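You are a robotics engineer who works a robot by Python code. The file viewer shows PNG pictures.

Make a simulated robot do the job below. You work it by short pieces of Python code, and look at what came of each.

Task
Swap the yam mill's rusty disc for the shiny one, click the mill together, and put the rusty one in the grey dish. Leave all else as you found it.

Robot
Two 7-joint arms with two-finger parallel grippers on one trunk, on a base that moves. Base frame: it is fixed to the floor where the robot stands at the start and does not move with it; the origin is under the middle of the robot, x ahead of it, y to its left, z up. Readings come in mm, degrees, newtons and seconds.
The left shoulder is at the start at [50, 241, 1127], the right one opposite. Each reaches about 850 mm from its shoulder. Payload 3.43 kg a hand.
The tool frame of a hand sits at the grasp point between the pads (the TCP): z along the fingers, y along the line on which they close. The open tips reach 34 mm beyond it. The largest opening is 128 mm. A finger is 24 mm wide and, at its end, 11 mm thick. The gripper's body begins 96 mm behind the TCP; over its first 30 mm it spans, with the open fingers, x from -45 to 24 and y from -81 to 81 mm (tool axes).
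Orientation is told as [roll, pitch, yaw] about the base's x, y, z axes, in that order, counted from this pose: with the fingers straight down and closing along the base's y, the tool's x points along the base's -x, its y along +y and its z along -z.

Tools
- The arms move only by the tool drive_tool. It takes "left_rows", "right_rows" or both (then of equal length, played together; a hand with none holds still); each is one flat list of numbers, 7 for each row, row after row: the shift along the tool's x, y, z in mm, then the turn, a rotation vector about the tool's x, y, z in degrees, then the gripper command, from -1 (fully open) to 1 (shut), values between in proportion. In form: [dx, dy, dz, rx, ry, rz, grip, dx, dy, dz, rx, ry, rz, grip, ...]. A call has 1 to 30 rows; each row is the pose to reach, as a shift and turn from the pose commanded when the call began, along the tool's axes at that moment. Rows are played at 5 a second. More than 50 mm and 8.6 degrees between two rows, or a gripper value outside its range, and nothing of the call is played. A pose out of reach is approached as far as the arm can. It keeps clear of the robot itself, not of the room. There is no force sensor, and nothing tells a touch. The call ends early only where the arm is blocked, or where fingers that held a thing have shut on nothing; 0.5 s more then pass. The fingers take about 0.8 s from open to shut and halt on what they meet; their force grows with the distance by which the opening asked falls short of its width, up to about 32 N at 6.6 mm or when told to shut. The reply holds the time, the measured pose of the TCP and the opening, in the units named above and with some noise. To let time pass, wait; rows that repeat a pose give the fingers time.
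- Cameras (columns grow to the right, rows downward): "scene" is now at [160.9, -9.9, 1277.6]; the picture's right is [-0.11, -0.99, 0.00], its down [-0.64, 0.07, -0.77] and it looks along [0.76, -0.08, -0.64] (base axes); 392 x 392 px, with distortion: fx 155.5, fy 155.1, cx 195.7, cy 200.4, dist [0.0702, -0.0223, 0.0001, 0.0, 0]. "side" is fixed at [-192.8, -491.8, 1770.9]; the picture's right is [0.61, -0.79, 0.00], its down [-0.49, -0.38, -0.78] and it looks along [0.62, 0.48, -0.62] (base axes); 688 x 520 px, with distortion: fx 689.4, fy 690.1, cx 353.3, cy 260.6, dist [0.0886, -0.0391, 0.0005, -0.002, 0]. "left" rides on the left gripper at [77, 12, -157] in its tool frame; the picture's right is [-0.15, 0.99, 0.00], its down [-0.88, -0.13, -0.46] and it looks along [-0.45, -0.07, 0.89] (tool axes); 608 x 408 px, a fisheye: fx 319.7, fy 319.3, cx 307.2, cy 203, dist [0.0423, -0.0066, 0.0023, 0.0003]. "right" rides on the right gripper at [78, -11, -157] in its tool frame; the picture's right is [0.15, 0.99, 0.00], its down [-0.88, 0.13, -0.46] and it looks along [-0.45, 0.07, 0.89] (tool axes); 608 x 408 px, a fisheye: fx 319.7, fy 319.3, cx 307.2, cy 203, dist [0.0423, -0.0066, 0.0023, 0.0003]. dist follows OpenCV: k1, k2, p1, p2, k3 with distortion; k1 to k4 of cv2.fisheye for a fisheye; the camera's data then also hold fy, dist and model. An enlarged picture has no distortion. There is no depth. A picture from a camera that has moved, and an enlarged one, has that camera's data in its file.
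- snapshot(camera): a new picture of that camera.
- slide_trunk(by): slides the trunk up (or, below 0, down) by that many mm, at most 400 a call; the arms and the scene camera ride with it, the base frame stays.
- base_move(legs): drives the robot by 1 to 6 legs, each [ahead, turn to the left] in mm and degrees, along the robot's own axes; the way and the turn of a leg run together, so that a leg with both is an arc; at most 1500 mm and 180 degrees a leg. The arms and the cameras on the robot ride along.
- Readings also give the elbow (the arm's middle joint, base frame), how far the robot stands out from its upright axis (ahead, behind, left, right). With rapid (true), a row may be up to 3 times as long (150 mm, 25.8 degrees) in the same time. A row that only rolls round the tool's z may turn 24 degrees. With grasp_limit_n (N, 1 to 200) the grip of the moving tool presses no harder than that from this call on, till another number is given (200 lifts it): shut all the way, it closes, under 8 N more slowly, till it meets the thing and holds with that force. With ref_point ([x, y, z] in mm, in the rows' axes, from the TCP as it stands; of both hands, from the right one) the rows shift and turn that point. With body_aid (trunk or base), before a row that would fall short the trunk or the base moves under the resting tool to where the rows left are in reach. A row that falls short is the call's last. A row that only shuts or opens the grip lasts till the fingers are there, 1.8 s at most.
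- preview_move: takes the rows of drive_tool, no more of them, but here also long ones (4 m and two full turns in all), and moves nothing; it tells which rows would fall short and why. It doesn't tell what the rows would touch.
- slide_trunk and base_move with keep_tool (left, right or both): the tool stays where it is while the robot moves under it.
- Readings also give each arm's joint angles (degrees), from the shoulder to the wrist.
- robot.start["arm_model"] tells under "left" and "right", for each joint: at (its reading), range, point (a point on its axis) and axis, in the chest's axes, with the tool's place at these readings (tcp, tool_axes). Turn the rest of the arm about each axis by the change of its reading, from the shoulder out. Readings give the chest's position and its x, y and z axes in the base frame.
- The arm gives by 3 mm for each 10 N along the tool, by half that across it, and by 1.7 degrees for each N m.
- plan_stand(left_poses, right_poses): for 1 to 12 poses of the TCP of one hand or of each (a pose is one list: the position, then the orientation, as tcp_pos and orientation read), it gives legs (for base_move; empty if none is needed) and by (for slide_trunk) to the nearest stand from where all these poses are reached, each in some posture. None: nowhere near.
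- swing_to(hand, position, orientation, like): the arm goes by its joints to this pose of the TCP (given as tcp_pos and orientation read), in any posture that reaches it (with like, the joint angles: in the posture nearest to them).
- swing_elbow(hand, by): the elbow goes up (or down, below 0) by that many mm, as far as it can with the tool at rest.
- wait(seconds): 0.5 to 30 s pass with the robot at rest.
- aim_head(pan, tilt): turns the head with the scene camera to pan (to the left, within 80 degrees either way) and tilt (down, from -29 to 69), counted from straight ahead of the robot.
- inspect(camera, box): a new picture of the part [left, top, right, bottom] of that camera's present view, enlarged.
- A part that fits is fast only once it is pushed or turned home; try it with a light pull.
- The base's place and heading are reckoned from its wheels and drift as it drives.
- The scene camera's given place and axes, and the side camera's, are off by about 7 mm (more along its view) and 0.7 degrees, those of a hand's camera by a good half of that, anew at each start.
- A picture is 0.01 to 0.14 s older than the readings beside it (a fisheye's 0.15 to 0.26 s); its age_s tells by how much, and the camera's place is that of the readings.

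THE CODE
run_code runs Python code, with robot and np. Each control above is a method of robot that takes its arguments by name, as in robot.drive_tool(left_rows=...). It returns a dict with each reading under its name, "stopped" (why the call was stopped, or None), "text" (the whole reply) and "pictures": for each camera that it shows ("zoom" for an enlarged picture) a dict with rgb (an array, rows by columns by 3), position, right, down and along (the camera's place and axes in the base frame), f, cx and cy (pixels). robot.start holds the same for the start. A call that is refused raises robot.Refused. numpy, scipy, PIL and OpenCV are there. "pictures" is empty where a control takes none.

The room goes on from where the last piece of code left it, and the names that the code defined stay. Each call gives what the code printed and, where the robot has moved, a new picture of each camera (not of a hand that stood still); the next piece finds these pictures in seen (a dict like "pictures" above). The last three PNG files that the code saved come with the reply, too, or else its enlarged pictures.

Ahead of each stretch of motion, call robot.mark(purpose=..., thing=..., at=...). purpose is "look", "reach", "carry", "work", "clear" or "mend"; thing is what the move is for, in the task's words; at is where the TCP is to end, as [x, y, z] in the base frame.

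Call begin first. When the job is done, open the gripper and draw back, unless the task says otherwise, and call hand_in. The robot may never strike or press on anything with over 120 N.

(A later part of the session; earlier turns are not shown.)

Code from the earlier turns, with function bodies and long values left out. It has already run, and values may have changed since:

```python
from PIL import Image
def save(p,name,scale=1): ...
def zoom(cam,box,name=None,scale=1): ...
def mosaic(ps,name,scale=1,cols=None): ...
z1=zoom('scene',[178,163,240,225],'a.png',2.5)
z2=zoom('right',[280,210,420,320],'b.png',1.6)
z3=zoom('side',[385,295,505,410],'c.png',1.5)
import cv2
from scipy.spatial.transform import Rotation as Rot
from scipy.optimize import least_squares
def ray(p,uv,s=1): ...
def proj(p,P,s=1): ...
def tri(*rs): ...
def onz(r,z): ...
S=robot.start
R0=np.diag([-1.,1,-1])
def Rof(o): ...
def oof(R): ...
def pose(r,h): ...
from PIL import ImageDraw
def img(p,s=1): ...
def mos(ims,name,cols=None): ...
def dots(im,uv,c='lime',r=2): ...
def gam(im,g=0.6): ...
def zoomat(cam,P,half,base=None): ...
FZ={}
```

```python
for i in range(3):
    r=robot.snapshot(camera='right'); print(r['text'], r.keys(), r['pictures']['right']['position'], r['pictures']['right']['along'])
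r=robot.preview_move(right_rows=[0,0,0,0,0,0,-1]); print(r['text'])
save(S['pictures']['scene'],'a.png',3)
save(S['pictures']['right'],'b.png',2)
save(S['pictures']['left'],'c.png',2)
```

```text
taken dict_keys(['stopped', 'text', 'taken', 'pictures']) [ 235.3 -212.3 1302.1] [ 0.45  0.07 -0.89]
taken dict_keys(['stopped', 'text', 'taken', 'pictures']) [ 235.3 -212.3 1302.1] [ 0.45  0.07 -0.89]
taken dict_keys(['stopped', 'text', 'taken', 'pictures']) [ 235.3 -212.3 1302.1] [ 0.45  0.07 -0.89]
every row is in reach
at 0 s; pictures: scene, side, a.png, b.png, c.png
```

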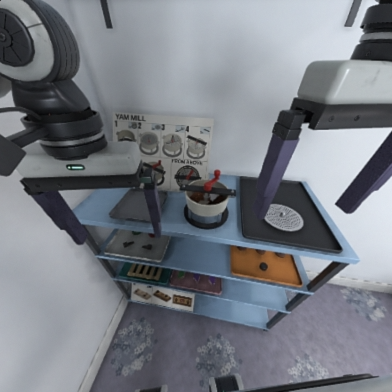

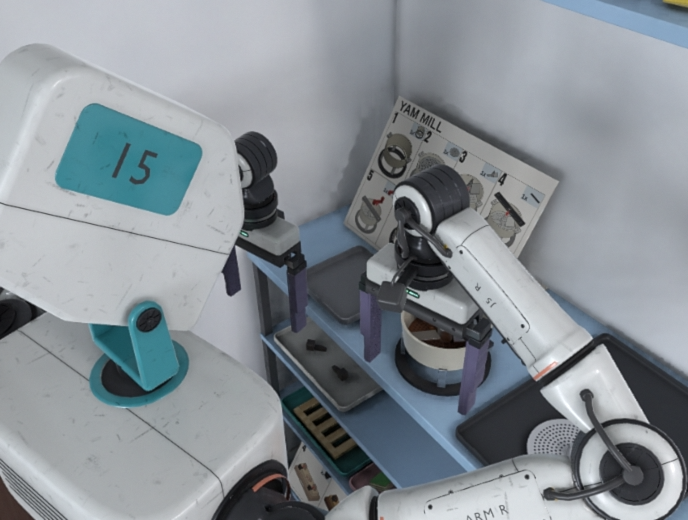

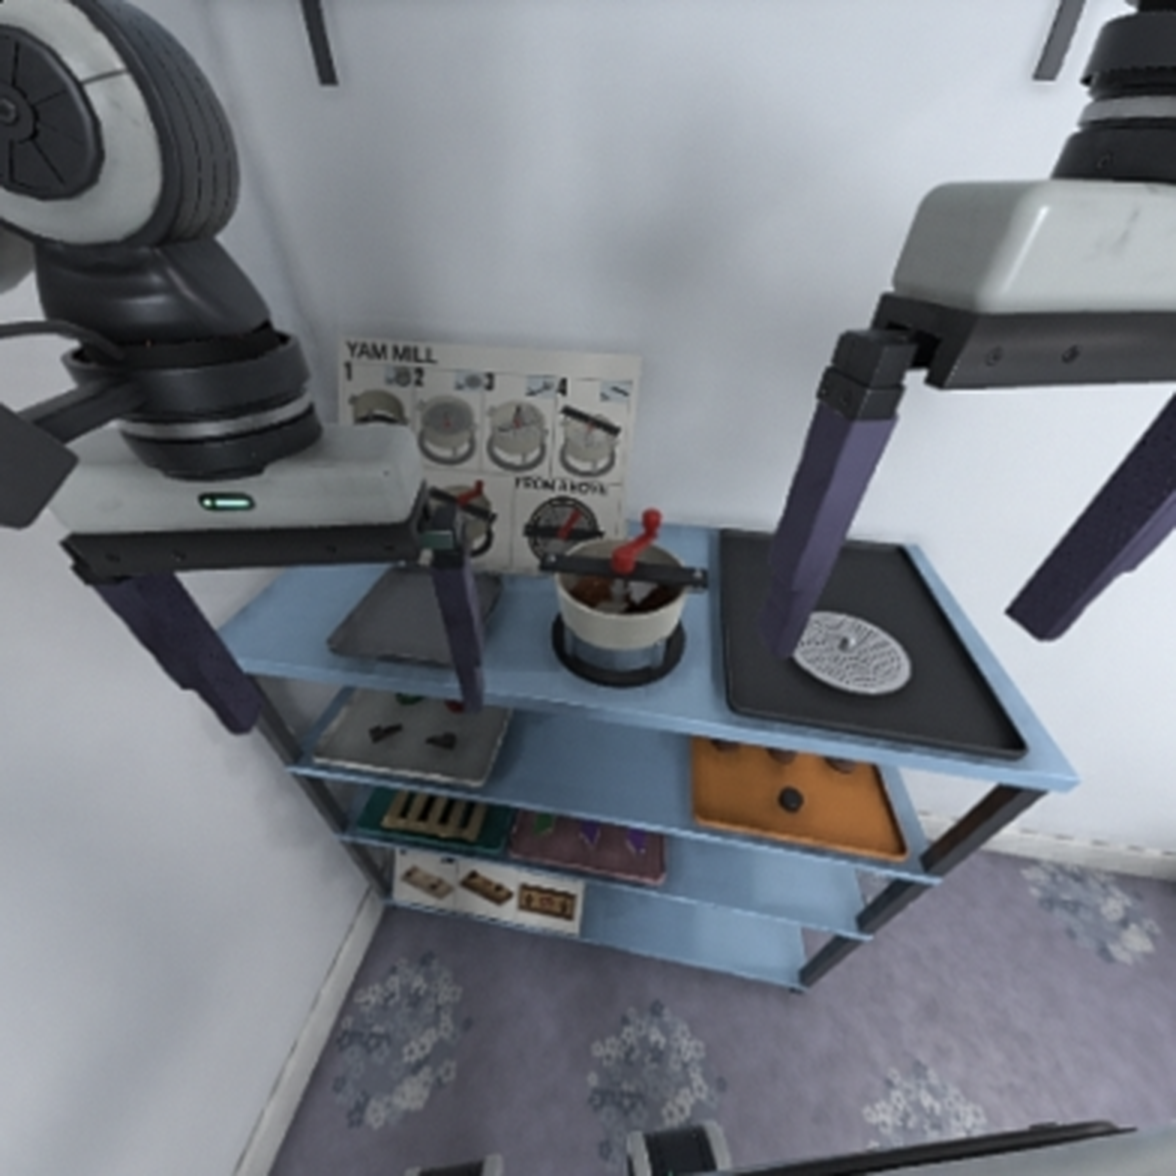

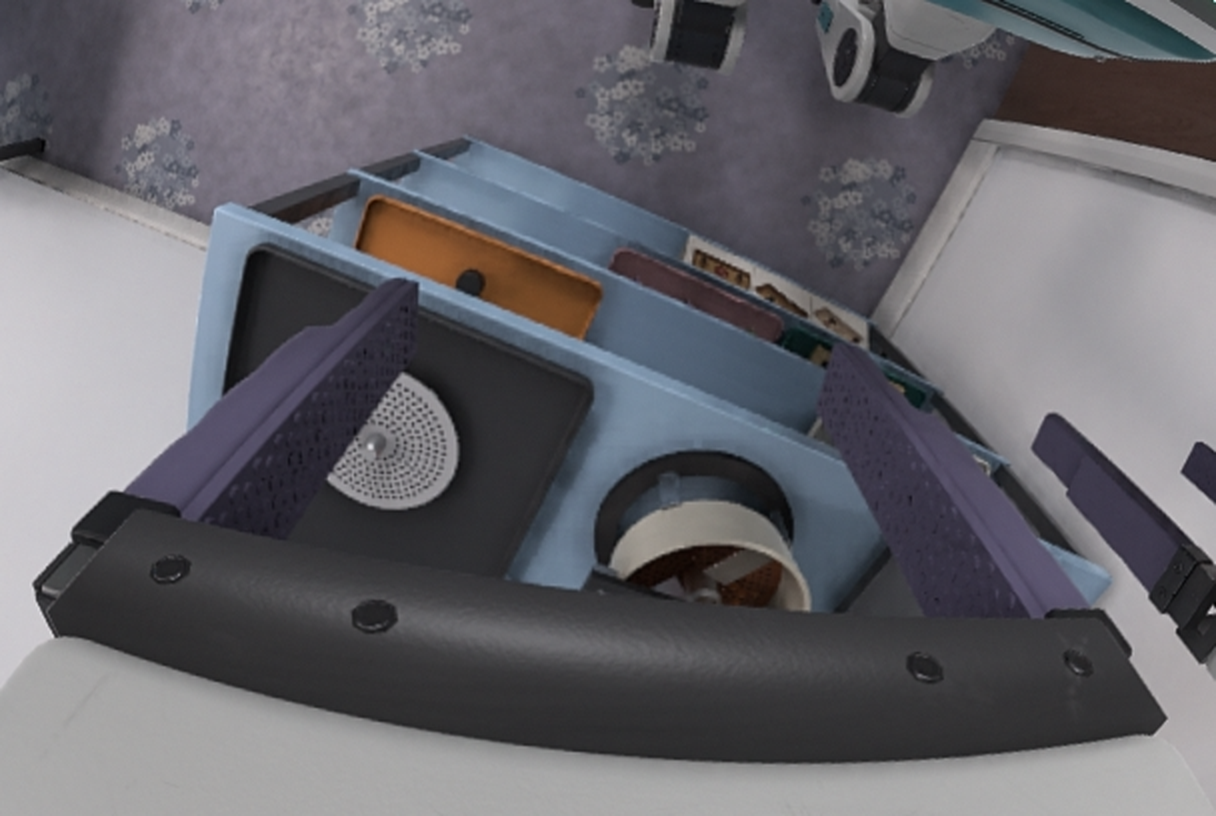

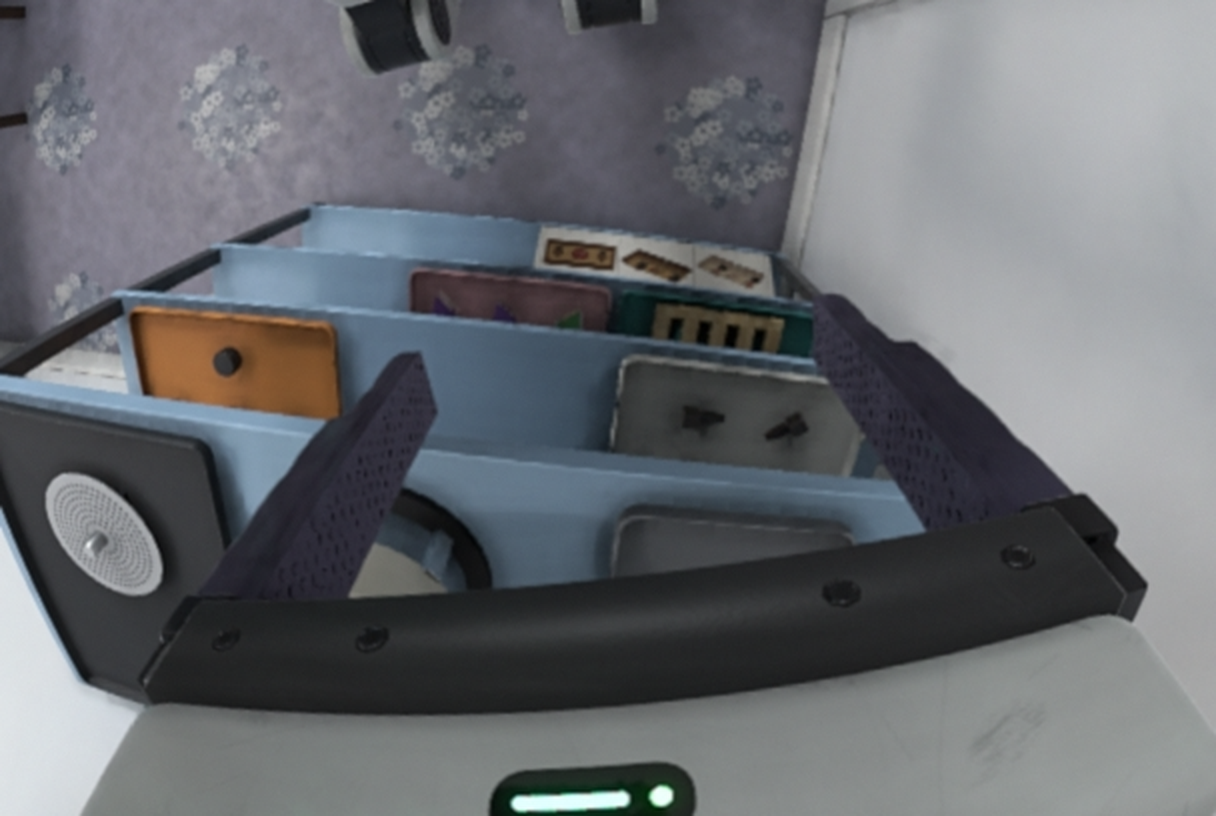

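```python
SP=S['pictures']
cand={'pin':dict(scene=(847,641),right=(372,446),left=(93,548)),
'topFR':dict(scene=(1078,783),right=(217,207)),
'sh2FR':dict(scene=(941,881),right=(348,171),left=(111,294)),
'sh4FR':dict(scene=(810,990),right=(464,139),left=(310,206)),
'topFL':dict(scene=(178,660),right=(1110,578)),
'sh2FL':dict(scene=(288,768),right=(1008,467)),
'peg':dict(scene=(447,739),left=(696,417)),
'legL':dict(scene=(573,634),left=(440,575),right=(780,540))}
LM={}
for k,d in cand.items():
    LM[k],e=tri(*[ray(SP[c],uv,3 if c=='scene' else 2) for c,uv in d.items()]); print(k,LM[k],e)
LZ={}
def tile(p,n=400):
    s=n/p['rgb'].shape[1]; return gam(img(p,s),0.7)
lst=[('pin','scene'),('pin','right'),('pin','left'),('topFR','scene'),('topFR','right'),('sh2FR','scene'),('sh2FR','right'),('sh2FR','left'),('sh4FR','scene'),('sh4FR','right'),('sh4FR','left'),('sh2FL','right'),('peg','left'),('legL','left'),('legL','scene'),('legL','right')]
for k,c in lst: LZ[k,c]=zoomat(c,LM[k],15,SP[c])
mos([tile(LZ[x]) for x in lst[:9]],'a.png',3)
mos([tile(LZ[x]) for x in lst[9:]],'b.png',3)
```

```text
pin [ 511.96 -357.53  892.84] [10.82495938675482, 9.262394474767827, 3.378750052918949]
topFR [ 347.61 -509.    844.76] [12.244556065783044, 12.244556065782938]
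sh2FR [ 347.01 -484.32  620.49] [12.789911773610372, 12.393732553160582, 2.6054500011027324]
sh4FR [ 351.96 -483.01   53.7 ] [11.434832383485542, 13.318298001220427, 1.954077867882611]
topFL [584.01 405.75 879.31] [1.0877215549309263, 1.08772155493077]
sh2FL [567.44 363.51 673.76] [1.2939696745014184, 1.2939696745014708]
peg [575.62 152.85 685.79] [4.779505547388749, 4.779505547388881]
legL [537.09 -33.6  913.27] [3.477200962592093, 2.13235649437552, 5.1526599986396135]
at 0 s; pictures: a.png, b.png
```

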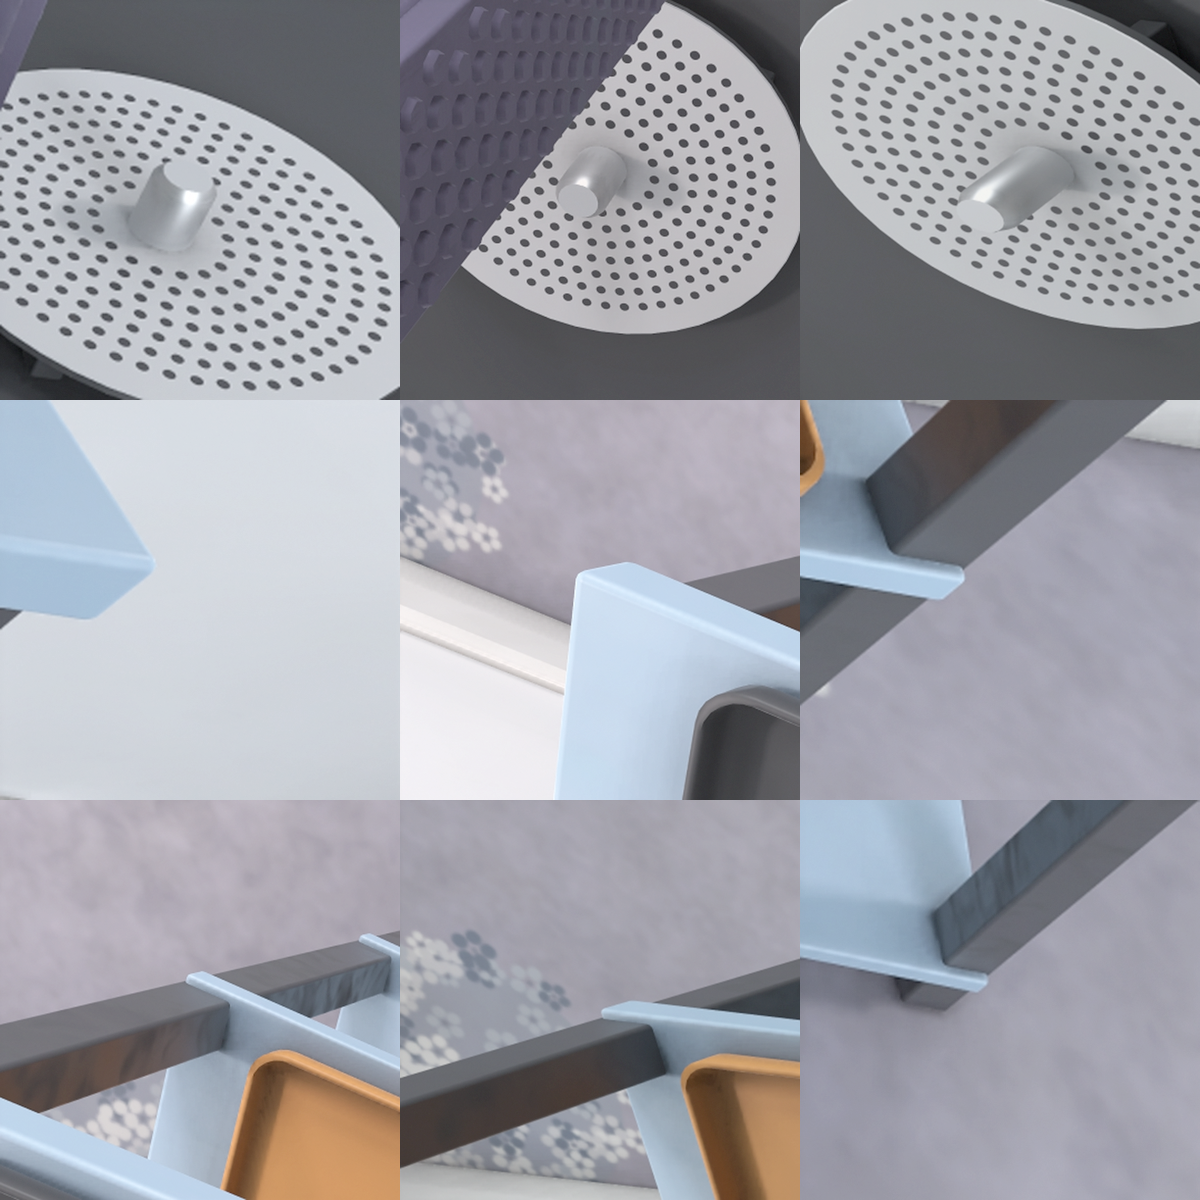

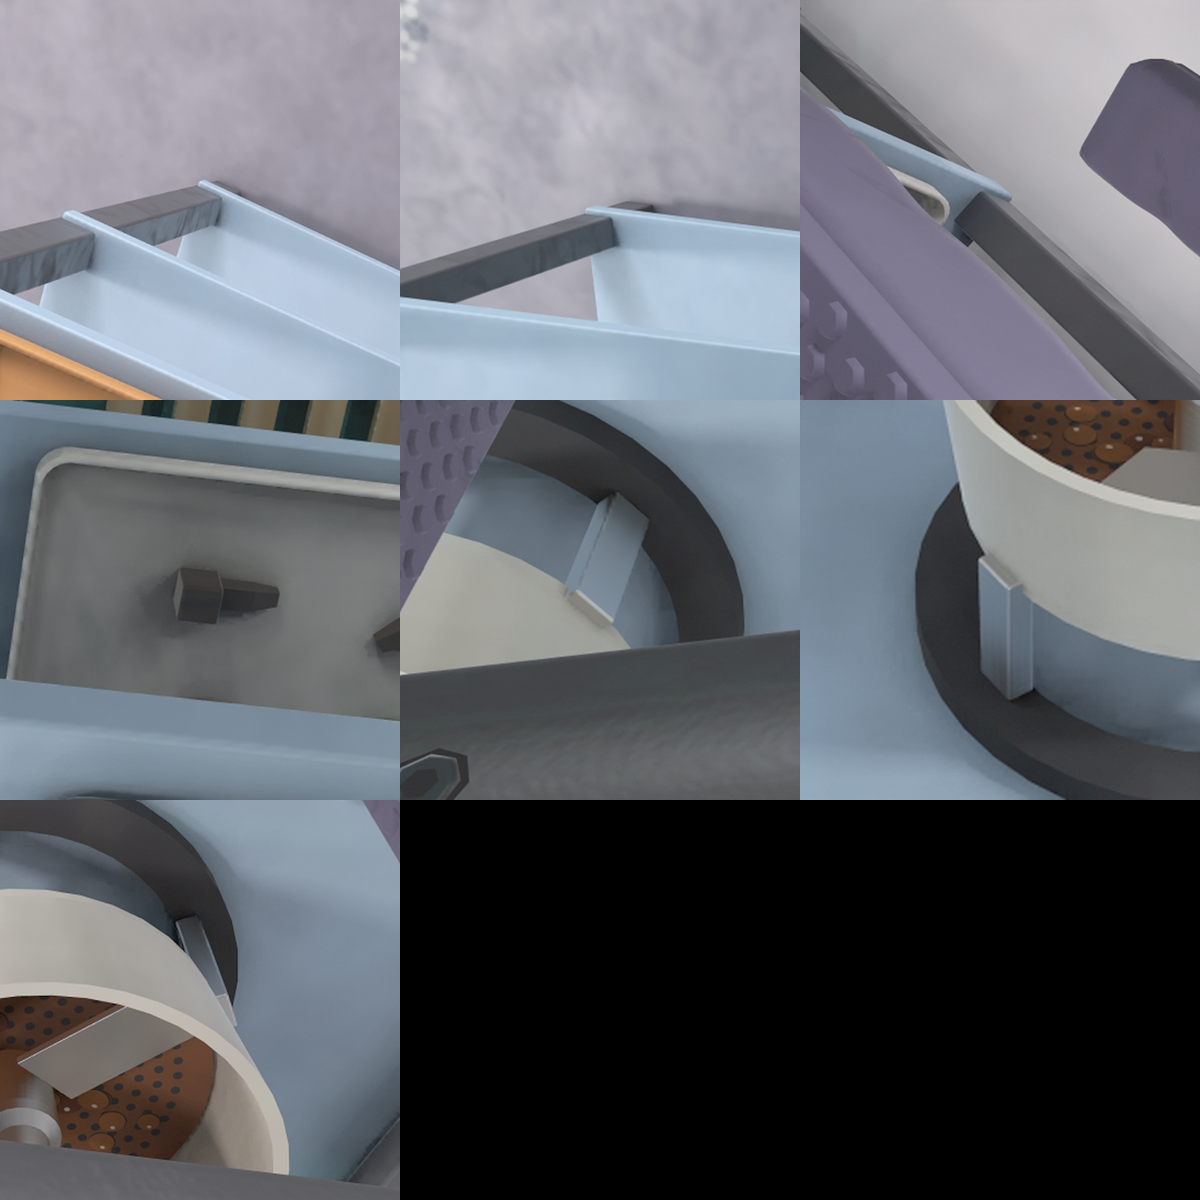

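```python
OBS=[]  # (state,cam,pic,uv_raw,pointkey,sigma_px)
STATES={0:S}
def ob(st,cam,p,uv,key,s=1,off=(0,0),sig=2.0):
    u=(uv[0]-off[0]+.5)/s-.5; v=(uv[1]-off[1]+.5)/s-.5
    o,d=ray(p,(u,v)); A=np.array([p['right'],p['down'],p['along']],float)
    U,_,Vt=np.linalg.svd(A); dc=np.linalg.solve(A.T,d); dc/=np.linalg.norm(dc)
    OBS.append(dict(st=st,cam=cam,pos=np.array(p['position'],float),A=U@Vt,dc=dc,key=key,sig=sig/s/p['f']*dc[2]**1.5))
def F(h,sg,sx): return ('F',h,sg,sx)
for cam,h,sg,s,off,near,far in [('scene','left',1,1.8,(0,0),(375,360),(436,235)),('scene','left',-1,1.8,(706,0),(1000,379),None),('scene','right',1,1.8,(0,706),(348,1098),None),('scene','right',-1,1.8,(706,706),(945,1119),(805,995)),
 ('side','left',1,1,(0,0),(336,286),(412,231)),('side','left',-1,1,(688,0),(991,263),None),('side','right',1,1,(0,516),(343,803),(422,725)),('side','right',-1,1,(688,516),(990,775),None),
 ('left','left',1,1,(0,0),(259,235),(258,437)),('left','left',-1,1,(608,0),(985,220),(1042,410)),('right','right',1,1,(0,608),(353,795),(285,1001)),('right','right',-1,1,(608,608),(976,796),(976,1016))]:
    p=FZ[cam,h,sg][0]
    ob(0,cam,p,near,F(h,sg,1),s,off)
    if far: ob(0,cam,p,far,F(h,sg,-1),s,off)
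for i,(a,b,c) in enumerate([((641,817),(396,371),(474,503)),((696,792),(337,386),(530,508)),((631,946),(382,266),(465,618)),((676,922),(330,281),(517,622))]):
    ob(0,'scene',z1,a,'legR%d'%i,2.5,sig=2.5);ob(0,'right',z2,b,'legR%d'%i,1.6);ob(0,'side',z3,c,'legR%d'%i,1.5)
ob(0,'scene',z1,(915,499),'barFR',2.5);ob(0,'right',z2,(113,597),'barFR',1.6)
ob(0,'scene',z1,(496,604),'bl1',2.5);ob(0,'right',z2,(481,605),'bl1',1.6);ob(0,'side',z3,(486,291),'bl1',1.5)
ob(0,'scene',z1,(363,592),'bl2',2.5);ob(0,'right',z2,(554,654),'bl2',1.6);ob(0,'side',z3,(451,237),'bl2',1.5)
def oblz(k,c,uv,key=None):
    p=LZ[k,c]; ob(0,c,p,(uv[0]%400,uv[1]%400),key or k,400/p['rgb'].shape[1],sig=1.5)
oblz('pin','scene',(189,176));oblz('pin','right',(578,198));oblz('pin','left',(981,215))
oblz('topFR','scene',(154,564));oblz('topFR','right',(579,575))
oblz('sh2FR','scene',(964,575));oblz('sh2FR','right',(188,977));oblz('sh2FR','left',(602,1012))
oblz('sh4FR','scene',(987,981));oblz('sh4FR','right',(198,183));oblz('sh4FR','left',(586,210))
oblz('sh2FL','right',(1012,197)); ob(0,'scene',FZ['scene','left',1][0],(512,497),'sh2FL',1.8,sig=3); ob(0,'side',FZ['side','left',-1][0],(762,279),'sh2FL',1,(688,0),sig=3)
oblz('legL','left',(578,593),'legL0');oblz('legL','left',(613,620),'legL1');oblz('legL','left',(618,493),'legL2');oblz('legL','left',(649,520),'legL3')
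oblz('legL','scene',(1011,589),'legL0');oblz('legL','scene',(980,559),'legL1');oblz('legL','scene',(1012,700),'legL2');oblz('legL','scene',(982,672),'legL3')
CAL={c:np.zeros(6) for c in ('scene','side','left','right')}
def BA(verbose=True):
    keys=sorted({o['key'] for o in OBS if isinstance(o['key'],str)})
    P0={k:tri(*[(o['pos'],o['A'].T@o['dc']) for o in OBS if o['key']==k])[0] for k in keys}
    views=sorted({(o['st'],o['cam']) for o in OBS if o['cam']!='side'})
    tools=sorted({(o['st'],o['key'][1]) for o in OBS if not isinstance(o['key'],str)})
    cams=list(CAL)
    idx={};n=0
    for c in cams: idx['c',c]=n;n+=6
    for v in views: idx['v',v]=n;n+=6
    for t in tools: idx['t',t]=n;n+=6
    for k in keys: idx['p',k]=n;n+=3
    idx['f']=n;n+=3
    idx['drift']=n;n+=3
    def g(x,k,m): return x[idx[k]:idx[k]+m]
    def res(x,det=False):
        out=[];dd=[]
        f=g(x,'f',3);dr=g(x,'drift',3);Rd=Rot.from_euler('z',dr[2],degrees=True).as_matrix();td=np.array([dr[0],dr[1],0])
        RC={c:Rot.from_rotvec(np.radians(g(x,('c',c),6)[3:])).as_matrix() for c in cams}
        RV={v:Rot.from_rotvec(np.radians(g(x,('v',v),6)[3:])).as_matrix() for v in views}
        TT={}
        for t in tools:
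            tp,R=pose(STATES[t[0]],t[1]);e=g(x,('t',t),6);TT[t]=(tp+e[:3],Rot.from_rotvec(np.radians(e[3:])).as_matrix()@R)
        for o in OBS:
            c=g(x,('c',o['cam']),6);Rw=o['A'].T@RC[o['cam']];pos=o['pos']+o['A'].T@c[:3]
            if o['cam']!='side':
                v=(o['st'],o['cam']);Rw=RV[v]@Rw;pos=pos+g(x,('v',v),3)
            if o['cam']=='side' or o['st']==0: Rw=Rd@Rw;pos=Rd@pos+td
            k=o['key']
            if isinstance(k,str): P=P0[k]+g(x,('p',k),3)
            else:
                tp,R=TT[o['st'],k[1]];w=STATES[o['st']][k[1]+'_width']
                P=tp+R@np.array([k[3]*(12+f[0]),k[2]*(w/2+f[1]),34+f[2]])
                if o['st']==0: P=Rd@P+td
            d=Rw.T@(P-pos);L=np.linalg.norm(d);e=d/L-o['dc'];out+=list(e/o['sig']);dd.append((o['st'],o['cam'],k,round(np.linalg.norm(e)*L,2),round(np.linalg.norm(e)/o['sig'],1)))
        for c in cams:
            s=(np.array([5,5,8,.5,.5,.5]) if c in('scene','side') else np.array([3,3,5,.3,.3,.3]));out+=list(g(x,('c',c),6)/s)
        for v in views: out+=list(g(x,('v',v),6)/np.array([.7,.7,.7,.06,.06,.06]))
        for t in tools: out+=list(g(x,('t',t),6)/np.array([.7,.7,.7,.08,.08,.08]))
        out+=list(f/np.array([.7,.5,.7]));out+=list(dr/DRS)
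        return dd if det else np.array(out)
    sol=least_squares(res,np.zeros(n),loss='soft_l1',f_scale=2.0)
    x=sol.x
    for c in cams: CAL[c]=g(x,('c',c),6).copy()
    global PTS,DRIFT,VIEWC,TOOLC
    PTS={k:P0[k]+g(x,('p',k),3) for k in keys};DRIFT=g(x,'drift',3).copy()
    VIEWC={v:g(x,('v',v),6).copy() for v in views};TOOLC={t:g(x,('t',t),6).copy() for t in tools}
    if verbose:
        print('cost',sol.cost,len(sol.fun)-n)
        for c in cams: print(c,CAL[c])
        print('f',g(x,'f',3),'drift',DRIFT)
        print([d for d in res(x,True) if d[-1]>2])
DRS=np.array([.01,.01,.001])
BA()
for k,v in PTS.items(): print(k,v)
print(VIEWC,TOOLC)
def cal(p,cam,st=None):
    q=dict(p);A=np.array([p['right'],p['down'],p['along']],float);U,_,Vt=np.linalg.svd(A);A=U@Vt;c=CAL[cam]
    Rw=A.T@Rot.from_rotvec(np.radians(c[3:])).as_matrix();pos=np.array(p['position'],float)+A.T@c[:3]
    if (st,cam) in VIEWC:
        v=VIEWC[st,cam];Rw=Rot.from_rotvec(np.radians(v[3:])).as_matrix()@Rw;pos=pos+v[:3]
    if cam=='side' or st==0:
        Rd=Rot.from_euler('z',DRIFT[2],degrees=True).as_matrix();Rw=Rd@Rw;pos=Rd@pos+np.array([DRIFT[0],DRIFT[1],0])
    q['position']=pos;q['right'],q['down'],q['along']=Rw.T
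    return q
```

```text
cost 35.08039470714122 138
scene [  4.37   1.44 -13.52  -0.26   0.27  -0.5 ]
side [ 1.91  3.17  0.15 -0.07 -0.19  0.49]
left [-3.16 -0.44 -3.89  0.16  0.06  0.02]
right [-0.74  0.62 11.73 -0.17 -0.55 -0.36]
f [-0.35  0.67 -0.08] drift [-0. -0.  0.]
[(0, 'scene', 'barFR', np.float64(2.61), np.float64(6.5)), (0, 'right', 'barFR', np.float64(1.74), np.float64(4.4))]
barFR [ 527.36 -186.97  976.06]
bl1 [ 543.57 -104.97  944.  ]
bl2 [569.16 -80.09 928.  ]
legL0 [527.95 -40.81 918.8 ]
legL1 [537.14 -33.52 920.77]
legL2 [528.01 -40.62 877.37]
legL3 [537.01 -33.31 879.63]
legR0 [ 501.69 -129.89  919.66]
legR1 [ 506.39 -142.42  921.61]
legR2 [ 499.6  -131.15  881.21]
legR3 [ 505.43 -142.46  881.72]
pin [ 508.14 -362.67  903.15]
sh2FL [593.63 397.24 617.97]
sh2FR [ 346.58 -497.65  615.94]
sh4FR [ 347.73 -500.08   55.15]
topFR [ 341.13 -502.32  865.96]
{(0, 'left'): array([-0.08, -0.14,  0.05,  0.  ,  0.01,  0.  ]), (0, 'right'): array([ 0.1 , -0.03, -0.12, -0.02, -0.01,  0.  ]), (0, 'scene'): array([-0.09, -0.07,  0.03, -0.01,  0.  ,  0.  ])} {(0, 'left'): array([-0.05, -0.  , -0.09, -0.01,  0.01, -0.01]), (0, 'right'): array([ 0.12,  0.3 ,  0.18,  0.03, -0.01, -0.02])}
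at 0 s; pictures: none, as the robot has not moved
```

```python
OBS[:]=[o for o in OBS if o['key']!='barFR']; BA()
c1,c2,c3=cal(z1,'scene',0),cal(z2,'right',0),cal(z3,'side',0)
rim=[(c1,2.5,[(109,470),(124,530),(200,617),(300,660),(450,682),(600,670),(700,634),(780,577),(812,530),(300,270),(450,252),(700,322),(780,383),(200,314)]),
(c2,1.6,[(218,625),(300,554),(400,510),(520,493),(640,507),(750,562),(820,635),(855,730)]),
(c3,1.5,[(220,160),(245,240),(330,318),(440,362),(560,377),(640,367)])]
def fitcirc(data,x0):
    rays=[ray(p,uv,s) for p,s,L in data for uv in L]
    f=lambda x:[np.linalg.norm(onz(r,x[2])[:2]-x[:2])-x[3] for r in rays]
    s=least_squares(f,x0,loss='soft_l1');return s.x,np.round(s.fun,1)
x,e=fitcirc(rim,[570,-100,970,72]);print(x,e)
C=x[:2]
def onaxis(r,C):
    o,d=r;t=(C-o[:2])@d[:2]/(d[:2]@d[:2]);return o+t*d
print('hub top',onaxis(ray(c1,(473,328),2.5),C))
for z in (978,980,982):
    print(z,[onz(ray(c1,uv,2.5),z) for uv in [(53,331),(24,400),(915,499),(913,420)]])
sc=cal(SP['scene'],'scene',0)
print('tray',[onz(ray(sc,uv,3),880) for uv in [(719,528),(906,543),(1032,756),(725,711)]])
print('dish',[onz(ray(sc,uv,3),880) for uv in [(393,563),(503,572),(478,664),(323,650)]])
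print('shelf',[onz(ray(sc,uv,3),867) for uv in [(917,543),(645,520),(1078,783),(250,662)]])
print('card',[onz(ray(sc,uv,3),867) for uv in [(540,577),(400,562)]])
sd=cal(SP['side'],'side')
print('cardtop',tri(ray(sc,(642,356),3),ray(sd,(559,181))),tri(ray(sc,(340,336),3),ray(sd,(399,96))))
rc=cal(SP['right'],'right',0)
print('wheel',onz(ray(rc,(700,68),2),70),onz(ray(rc,(890,110),2),70))
```

```text
cost 18.348377457185325 135
scene [  4.34   1.54 -13.58  -0.24   0.26  -0.51]
side [ 2.57  3.62  0.51 -0.04 -0.23  0.5 ]
left [-2.94 -0.5  -3.9   0.15  0.01  0.02]
right [-1.    0.65 11.96 -0.16 -0.49 -0.34]
f [-0.36  0.64 -0.09] drift [-0. -0. -0.]
[]
[567.79 -99.1  969.21  76.29] [-1.1  0.2  2.5  1.6 -0.2 -0.4 -0.7 -0.   0.7  0.4  1.2 -0.5  0.8 -0.7
 -3.1 -1.4 -0.1  0.4  0.6 -0.7 -1.3 -0.7 -0.4  1.1  1.1  0.4  0.3 -0.3]
hub top [ 567.51 -100.46  999.57]
978 [array([606.5 , -13.95, 978.  ]), array([580.82,  -6.86, 978.  ]), array([ 529.33, -186.74,  978.  ]), array([ 556.06, -194.62,  978.  ])]
980 [array([603.52, -13.94, 980.  ]), array([578. ,  -6.9, 980. ]), array([ 526.85, -185.61,  980.  ]), array([ 553.41, -193.43,  980.  ])]
982 [array([600.55, -13.93, 982.  ]), array([575.19,  -6.94, 982.  ]), array([ 524.37, -184.48,  982.  ]), array([ 550.76, -192.25,  982.  ])]
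tray [array([ 799.19, -305.39,  880.  ]), array([ 724.95, -577.8 ,  880.  ]), array([ 362.71, -463.12,  880.  ]), array([ 437.31, -192.81,  880.  ])]
dish [array([745.12, 208.03, 880.  ]), array([708.37,  47.74, 880.  ]), array([529.61,  70.45, 880.  ]), array([570.96, 250.67, 880.  ])]
shelf [array([ 741.63, -612.88,  867.  ]), array([ 859.11, -193.97,  867.  ]), array([ 339.87, -496.28,  867.  ]), array([572.98, 334.47, 867.  ])]
card [array([708.72,  -5.1 , 867.  ]), array([766.06, 205.34, 867.  ])]
cardtop (array([ 813.51, -156.1 , 1134.86]), [0.6870804559605158, 0.6870804559605298]) (array([ 916.78,  243.42, 1138.51]), [0.197465984193395, 0.19746598419310607])
wheel [158.55 -80.89  70.  ] [153.74 294.17  70.  ]
at 0 s; pictures: none, as the robot has not moved
```

```python
a=np.radians(-15.5);U=np.array([np.cos(a),np.sin(a),0]);V=np.array([-np.sin(a),np.cos(a),0])
uvz=lambda P:np.array([P@U,P@V,P[2]])
lc=cal(SP['left'],'left',0)
print('shelf',[uvz(PTS[k]) for k in('sh2FL','sh2FR','topFR')])
print('wall floor',[uvz(onz(ray(sc,uv,3),0)) for uv in[(388,908),(330,1020),(262,1170)]],[uvz(onz(ray(lc,uv,2),0)) for uv in[(822,20),(782,245)]])
for uv in [(396,90),(397,10)]:
    o,d=ray(sd,uv);t=(880-o@U)/(d@U);print('corner',uvz(o+t*d))
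print('wheels',tri(ray(rc,(700,40),2),ray(lc,(395,35),2)),tri(ray(rc,(890,85),2),ray(lc,(610,5),2)))
print('bracket',[uvz((lambda o,d:o+d*(880-o@U)/(d@U))(*ray(sc,uv,3))) for uv in[(327,84),(1045,80)]])
zoom('right',[300,0,608,90],'a.png');zoom('left',[150,0,350,60],'b.png')
M=[568,-99]
for yl in (75,-105):
  print(robot.plan_stand(left_poses=[M+[1005,0,0,yl],M+[1100,0,0,yl],[508,-363,915,0,0,yl],[638,144,910,0,0,yl]],right_poses=[M+[1015,0,0,-45]])['text'])
print(robot.plan_stand(right_poses=[M+[1005,0,0,-105],M+[1100,0,0,-105],[508,-363,915,0,0,-105],[638,144,910,0,0,-105]],left_poses=[M+[1015,0,0,-45]])['text'])
```

```text
shelf [array([465.13, 540.39, 619.68]), array([ 466.03, -385.35,  618.44]), array([ 462.22, -391.63,  867.21])]
wall floor [array([471.38, 544.92,   0.  ]), array([273.53, 562.51,  -0.  ]), array([ 76.72, 565.06,   0.  ])] [array([ 11.45, 544.63,   0.  ]), array([455.47, 547.46,   0.  ])]
corner [ 880.    561.89 1104.25]
corner [ 880.    566.98 1275.8 ]
wheels (array([ 144.92, -126.05,  436.42]), [2.516079657027197, 2.516079657027214]) (array([153.71, 130.81, 442.9 ]), [6.1314044700500006, 6.131404470050008])
bracket [array([ 880.  ,  444.1 , 1373.26]), array([ 880.  , -287.4 , 1370.43])]
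legs: [[0.0, -71.6], [237.2, 0.0], [0.0, 71.6]]
by: 100.0
legs: [[0.0, -71.6], [237.2, 0.0], [0.0, 71.6]]
by: 100.0
legs: [[0.0, -26.6], [167.7, 0.0], [0.0, 41.6]]
by: 0.0
at 0 s; pictures: scene, side, a.png, b.png
```

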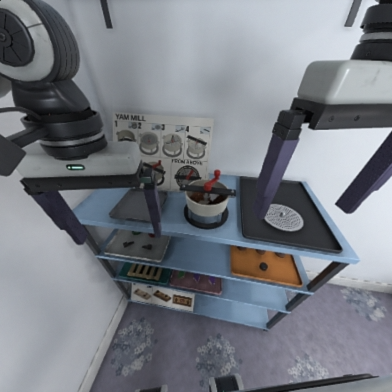

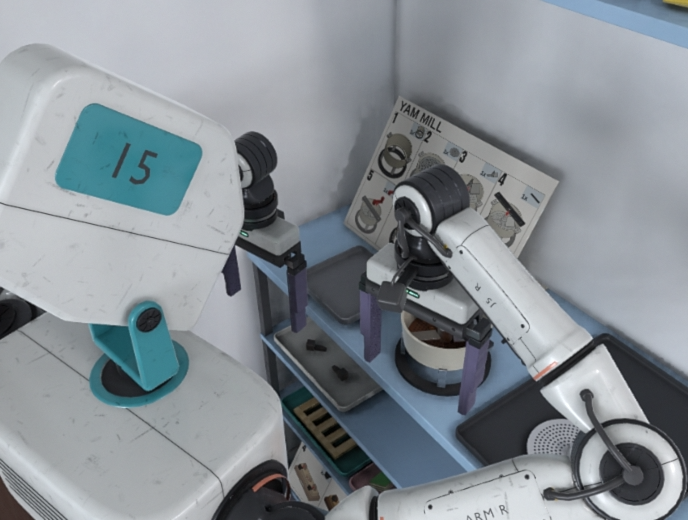

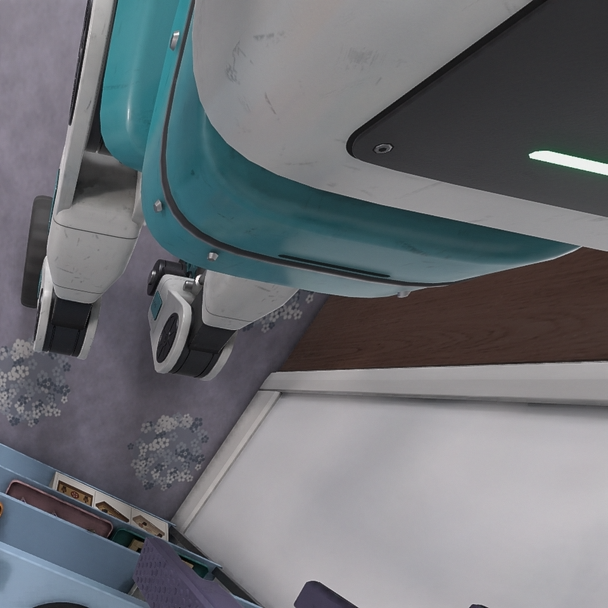

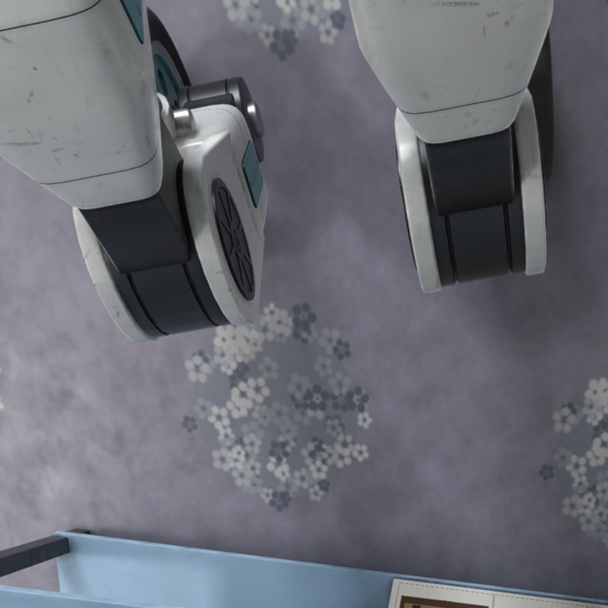

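```python
W=lambda u,v,z:u*U+v*V+np.array([0,0,z])
def arcs(legs):
    x=y=h=0
    for L,t in legs:
        t=np.radians(t);ch=L*np.sinc(t/2/np.pi);x+=ch*np.cos(h+t/2);y+=ch*np.sin(h+t/2);h+=t
    return np.array([x,y,np.degrees(h)])
tg=np.r_[W(170,-60,0)[:2],-25.5]
s=least_squares(lambda x:arcs([[40,x[0]],[x[1],x[2]]])-tg,[-45,140,20]).x
legs=[[40,float(s[0])],[float(s[1]),float(s[2])]];print(legs,tg)
robot.mark(purpose='reach',thing='yam mill crank',at=[568,-99,1016])
r=robot.slide_trunk(by=70);print(r['stopped'])
r=robot.base_move(legs=legs);print(r['text']);STATES[1]=r;LAST=r
```

```text
[[40, -49.818372241883466], [143.3518836944614, 24.318372241883463]] [ 147.78 -103.25  -25.5 ]
None
clock: 5.4
left_tcp_pos: [507.0, -159.9, 1132.4]
left_orientation: [-0.1, 0.0, -26.1]
left_width: 128.0
left_joint angles: [107.1, 32.5, -75.9, 111.6, 112.8, -105.5, 84.0]
left_elbow: [588.9, 114.6, 1280.1]
right_tcp_pos: [332.6, -418.3, 1214.0]
right_orientation: [0.1, 0.0, -26.1]
right_width: 128.0
right_joint angles: [119.3, 47.5, -72.3, 113.3, -52.9, 115.3, -102.3]
right_elbow: [156.3, -617.2, 1312.5]
trunk travel left (down, up): [-368.0, 33.0]
robot x, y, heading: [141.4, -103.9, -26.2]
stands out: [401.0, 280.0, 454.0, 523.0]
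chest position: [139.3, -101.8, 1196.8]
chest axes: [[0.8982, -0.4395, 0.0007], [0.4395, 0.8982, 0.0003], [-0.0008, 0.0001, 1.0]]
head pan, tilt: [-6.2, 39.7]
at 5 s; pictures: scene, right, left, side
```

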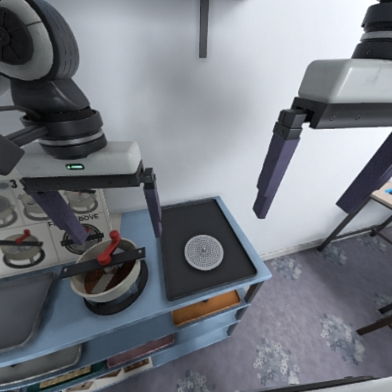

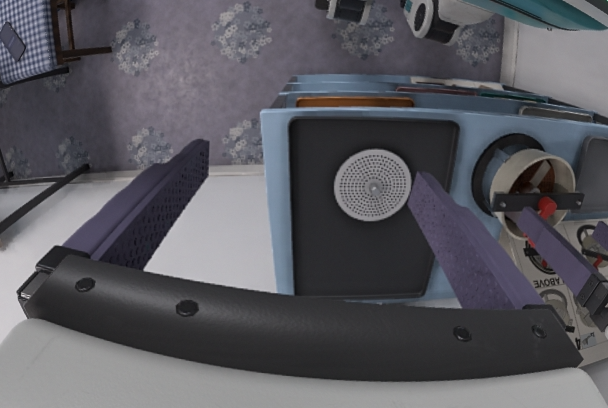

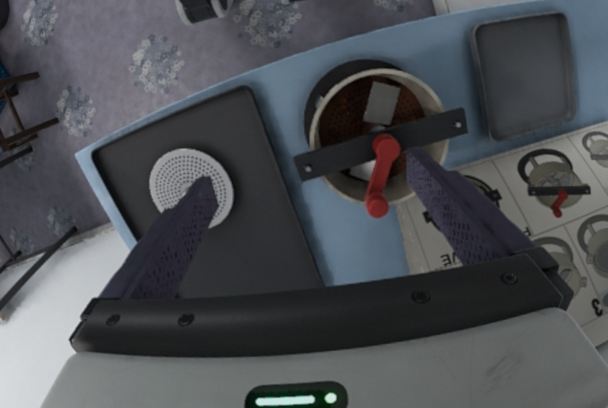

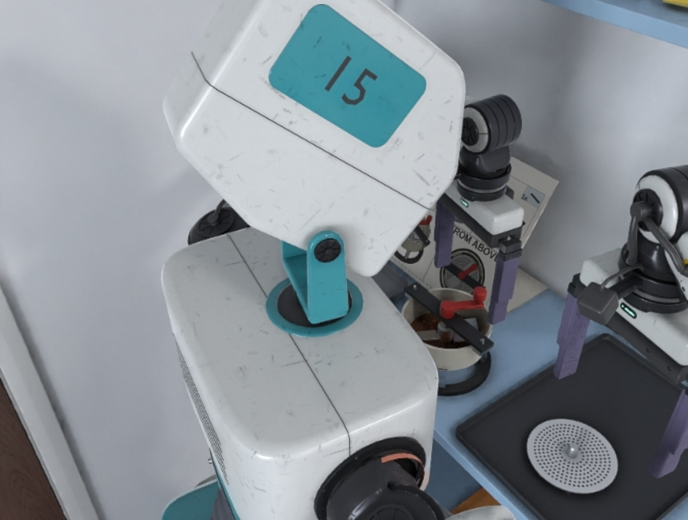

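```python
P1=dict(seen)
y1=zoom('scene',[58,222,154,318]);y2=zoom('left',[288,50,474,226]);y3=zoom('right',[485,145,590,245]);y4=zoom('side',[398,272,502,372])
mos([gam(img(y1,3),.8)],'a.png');mos([gam(img(y2,2),.8)],'b.png');mos([gam(img(y3,1.5),.8),gam(img(y4,1.5),.8)],'c.png')
```

```text
at 5 s; pictures: a.png, b.png
```

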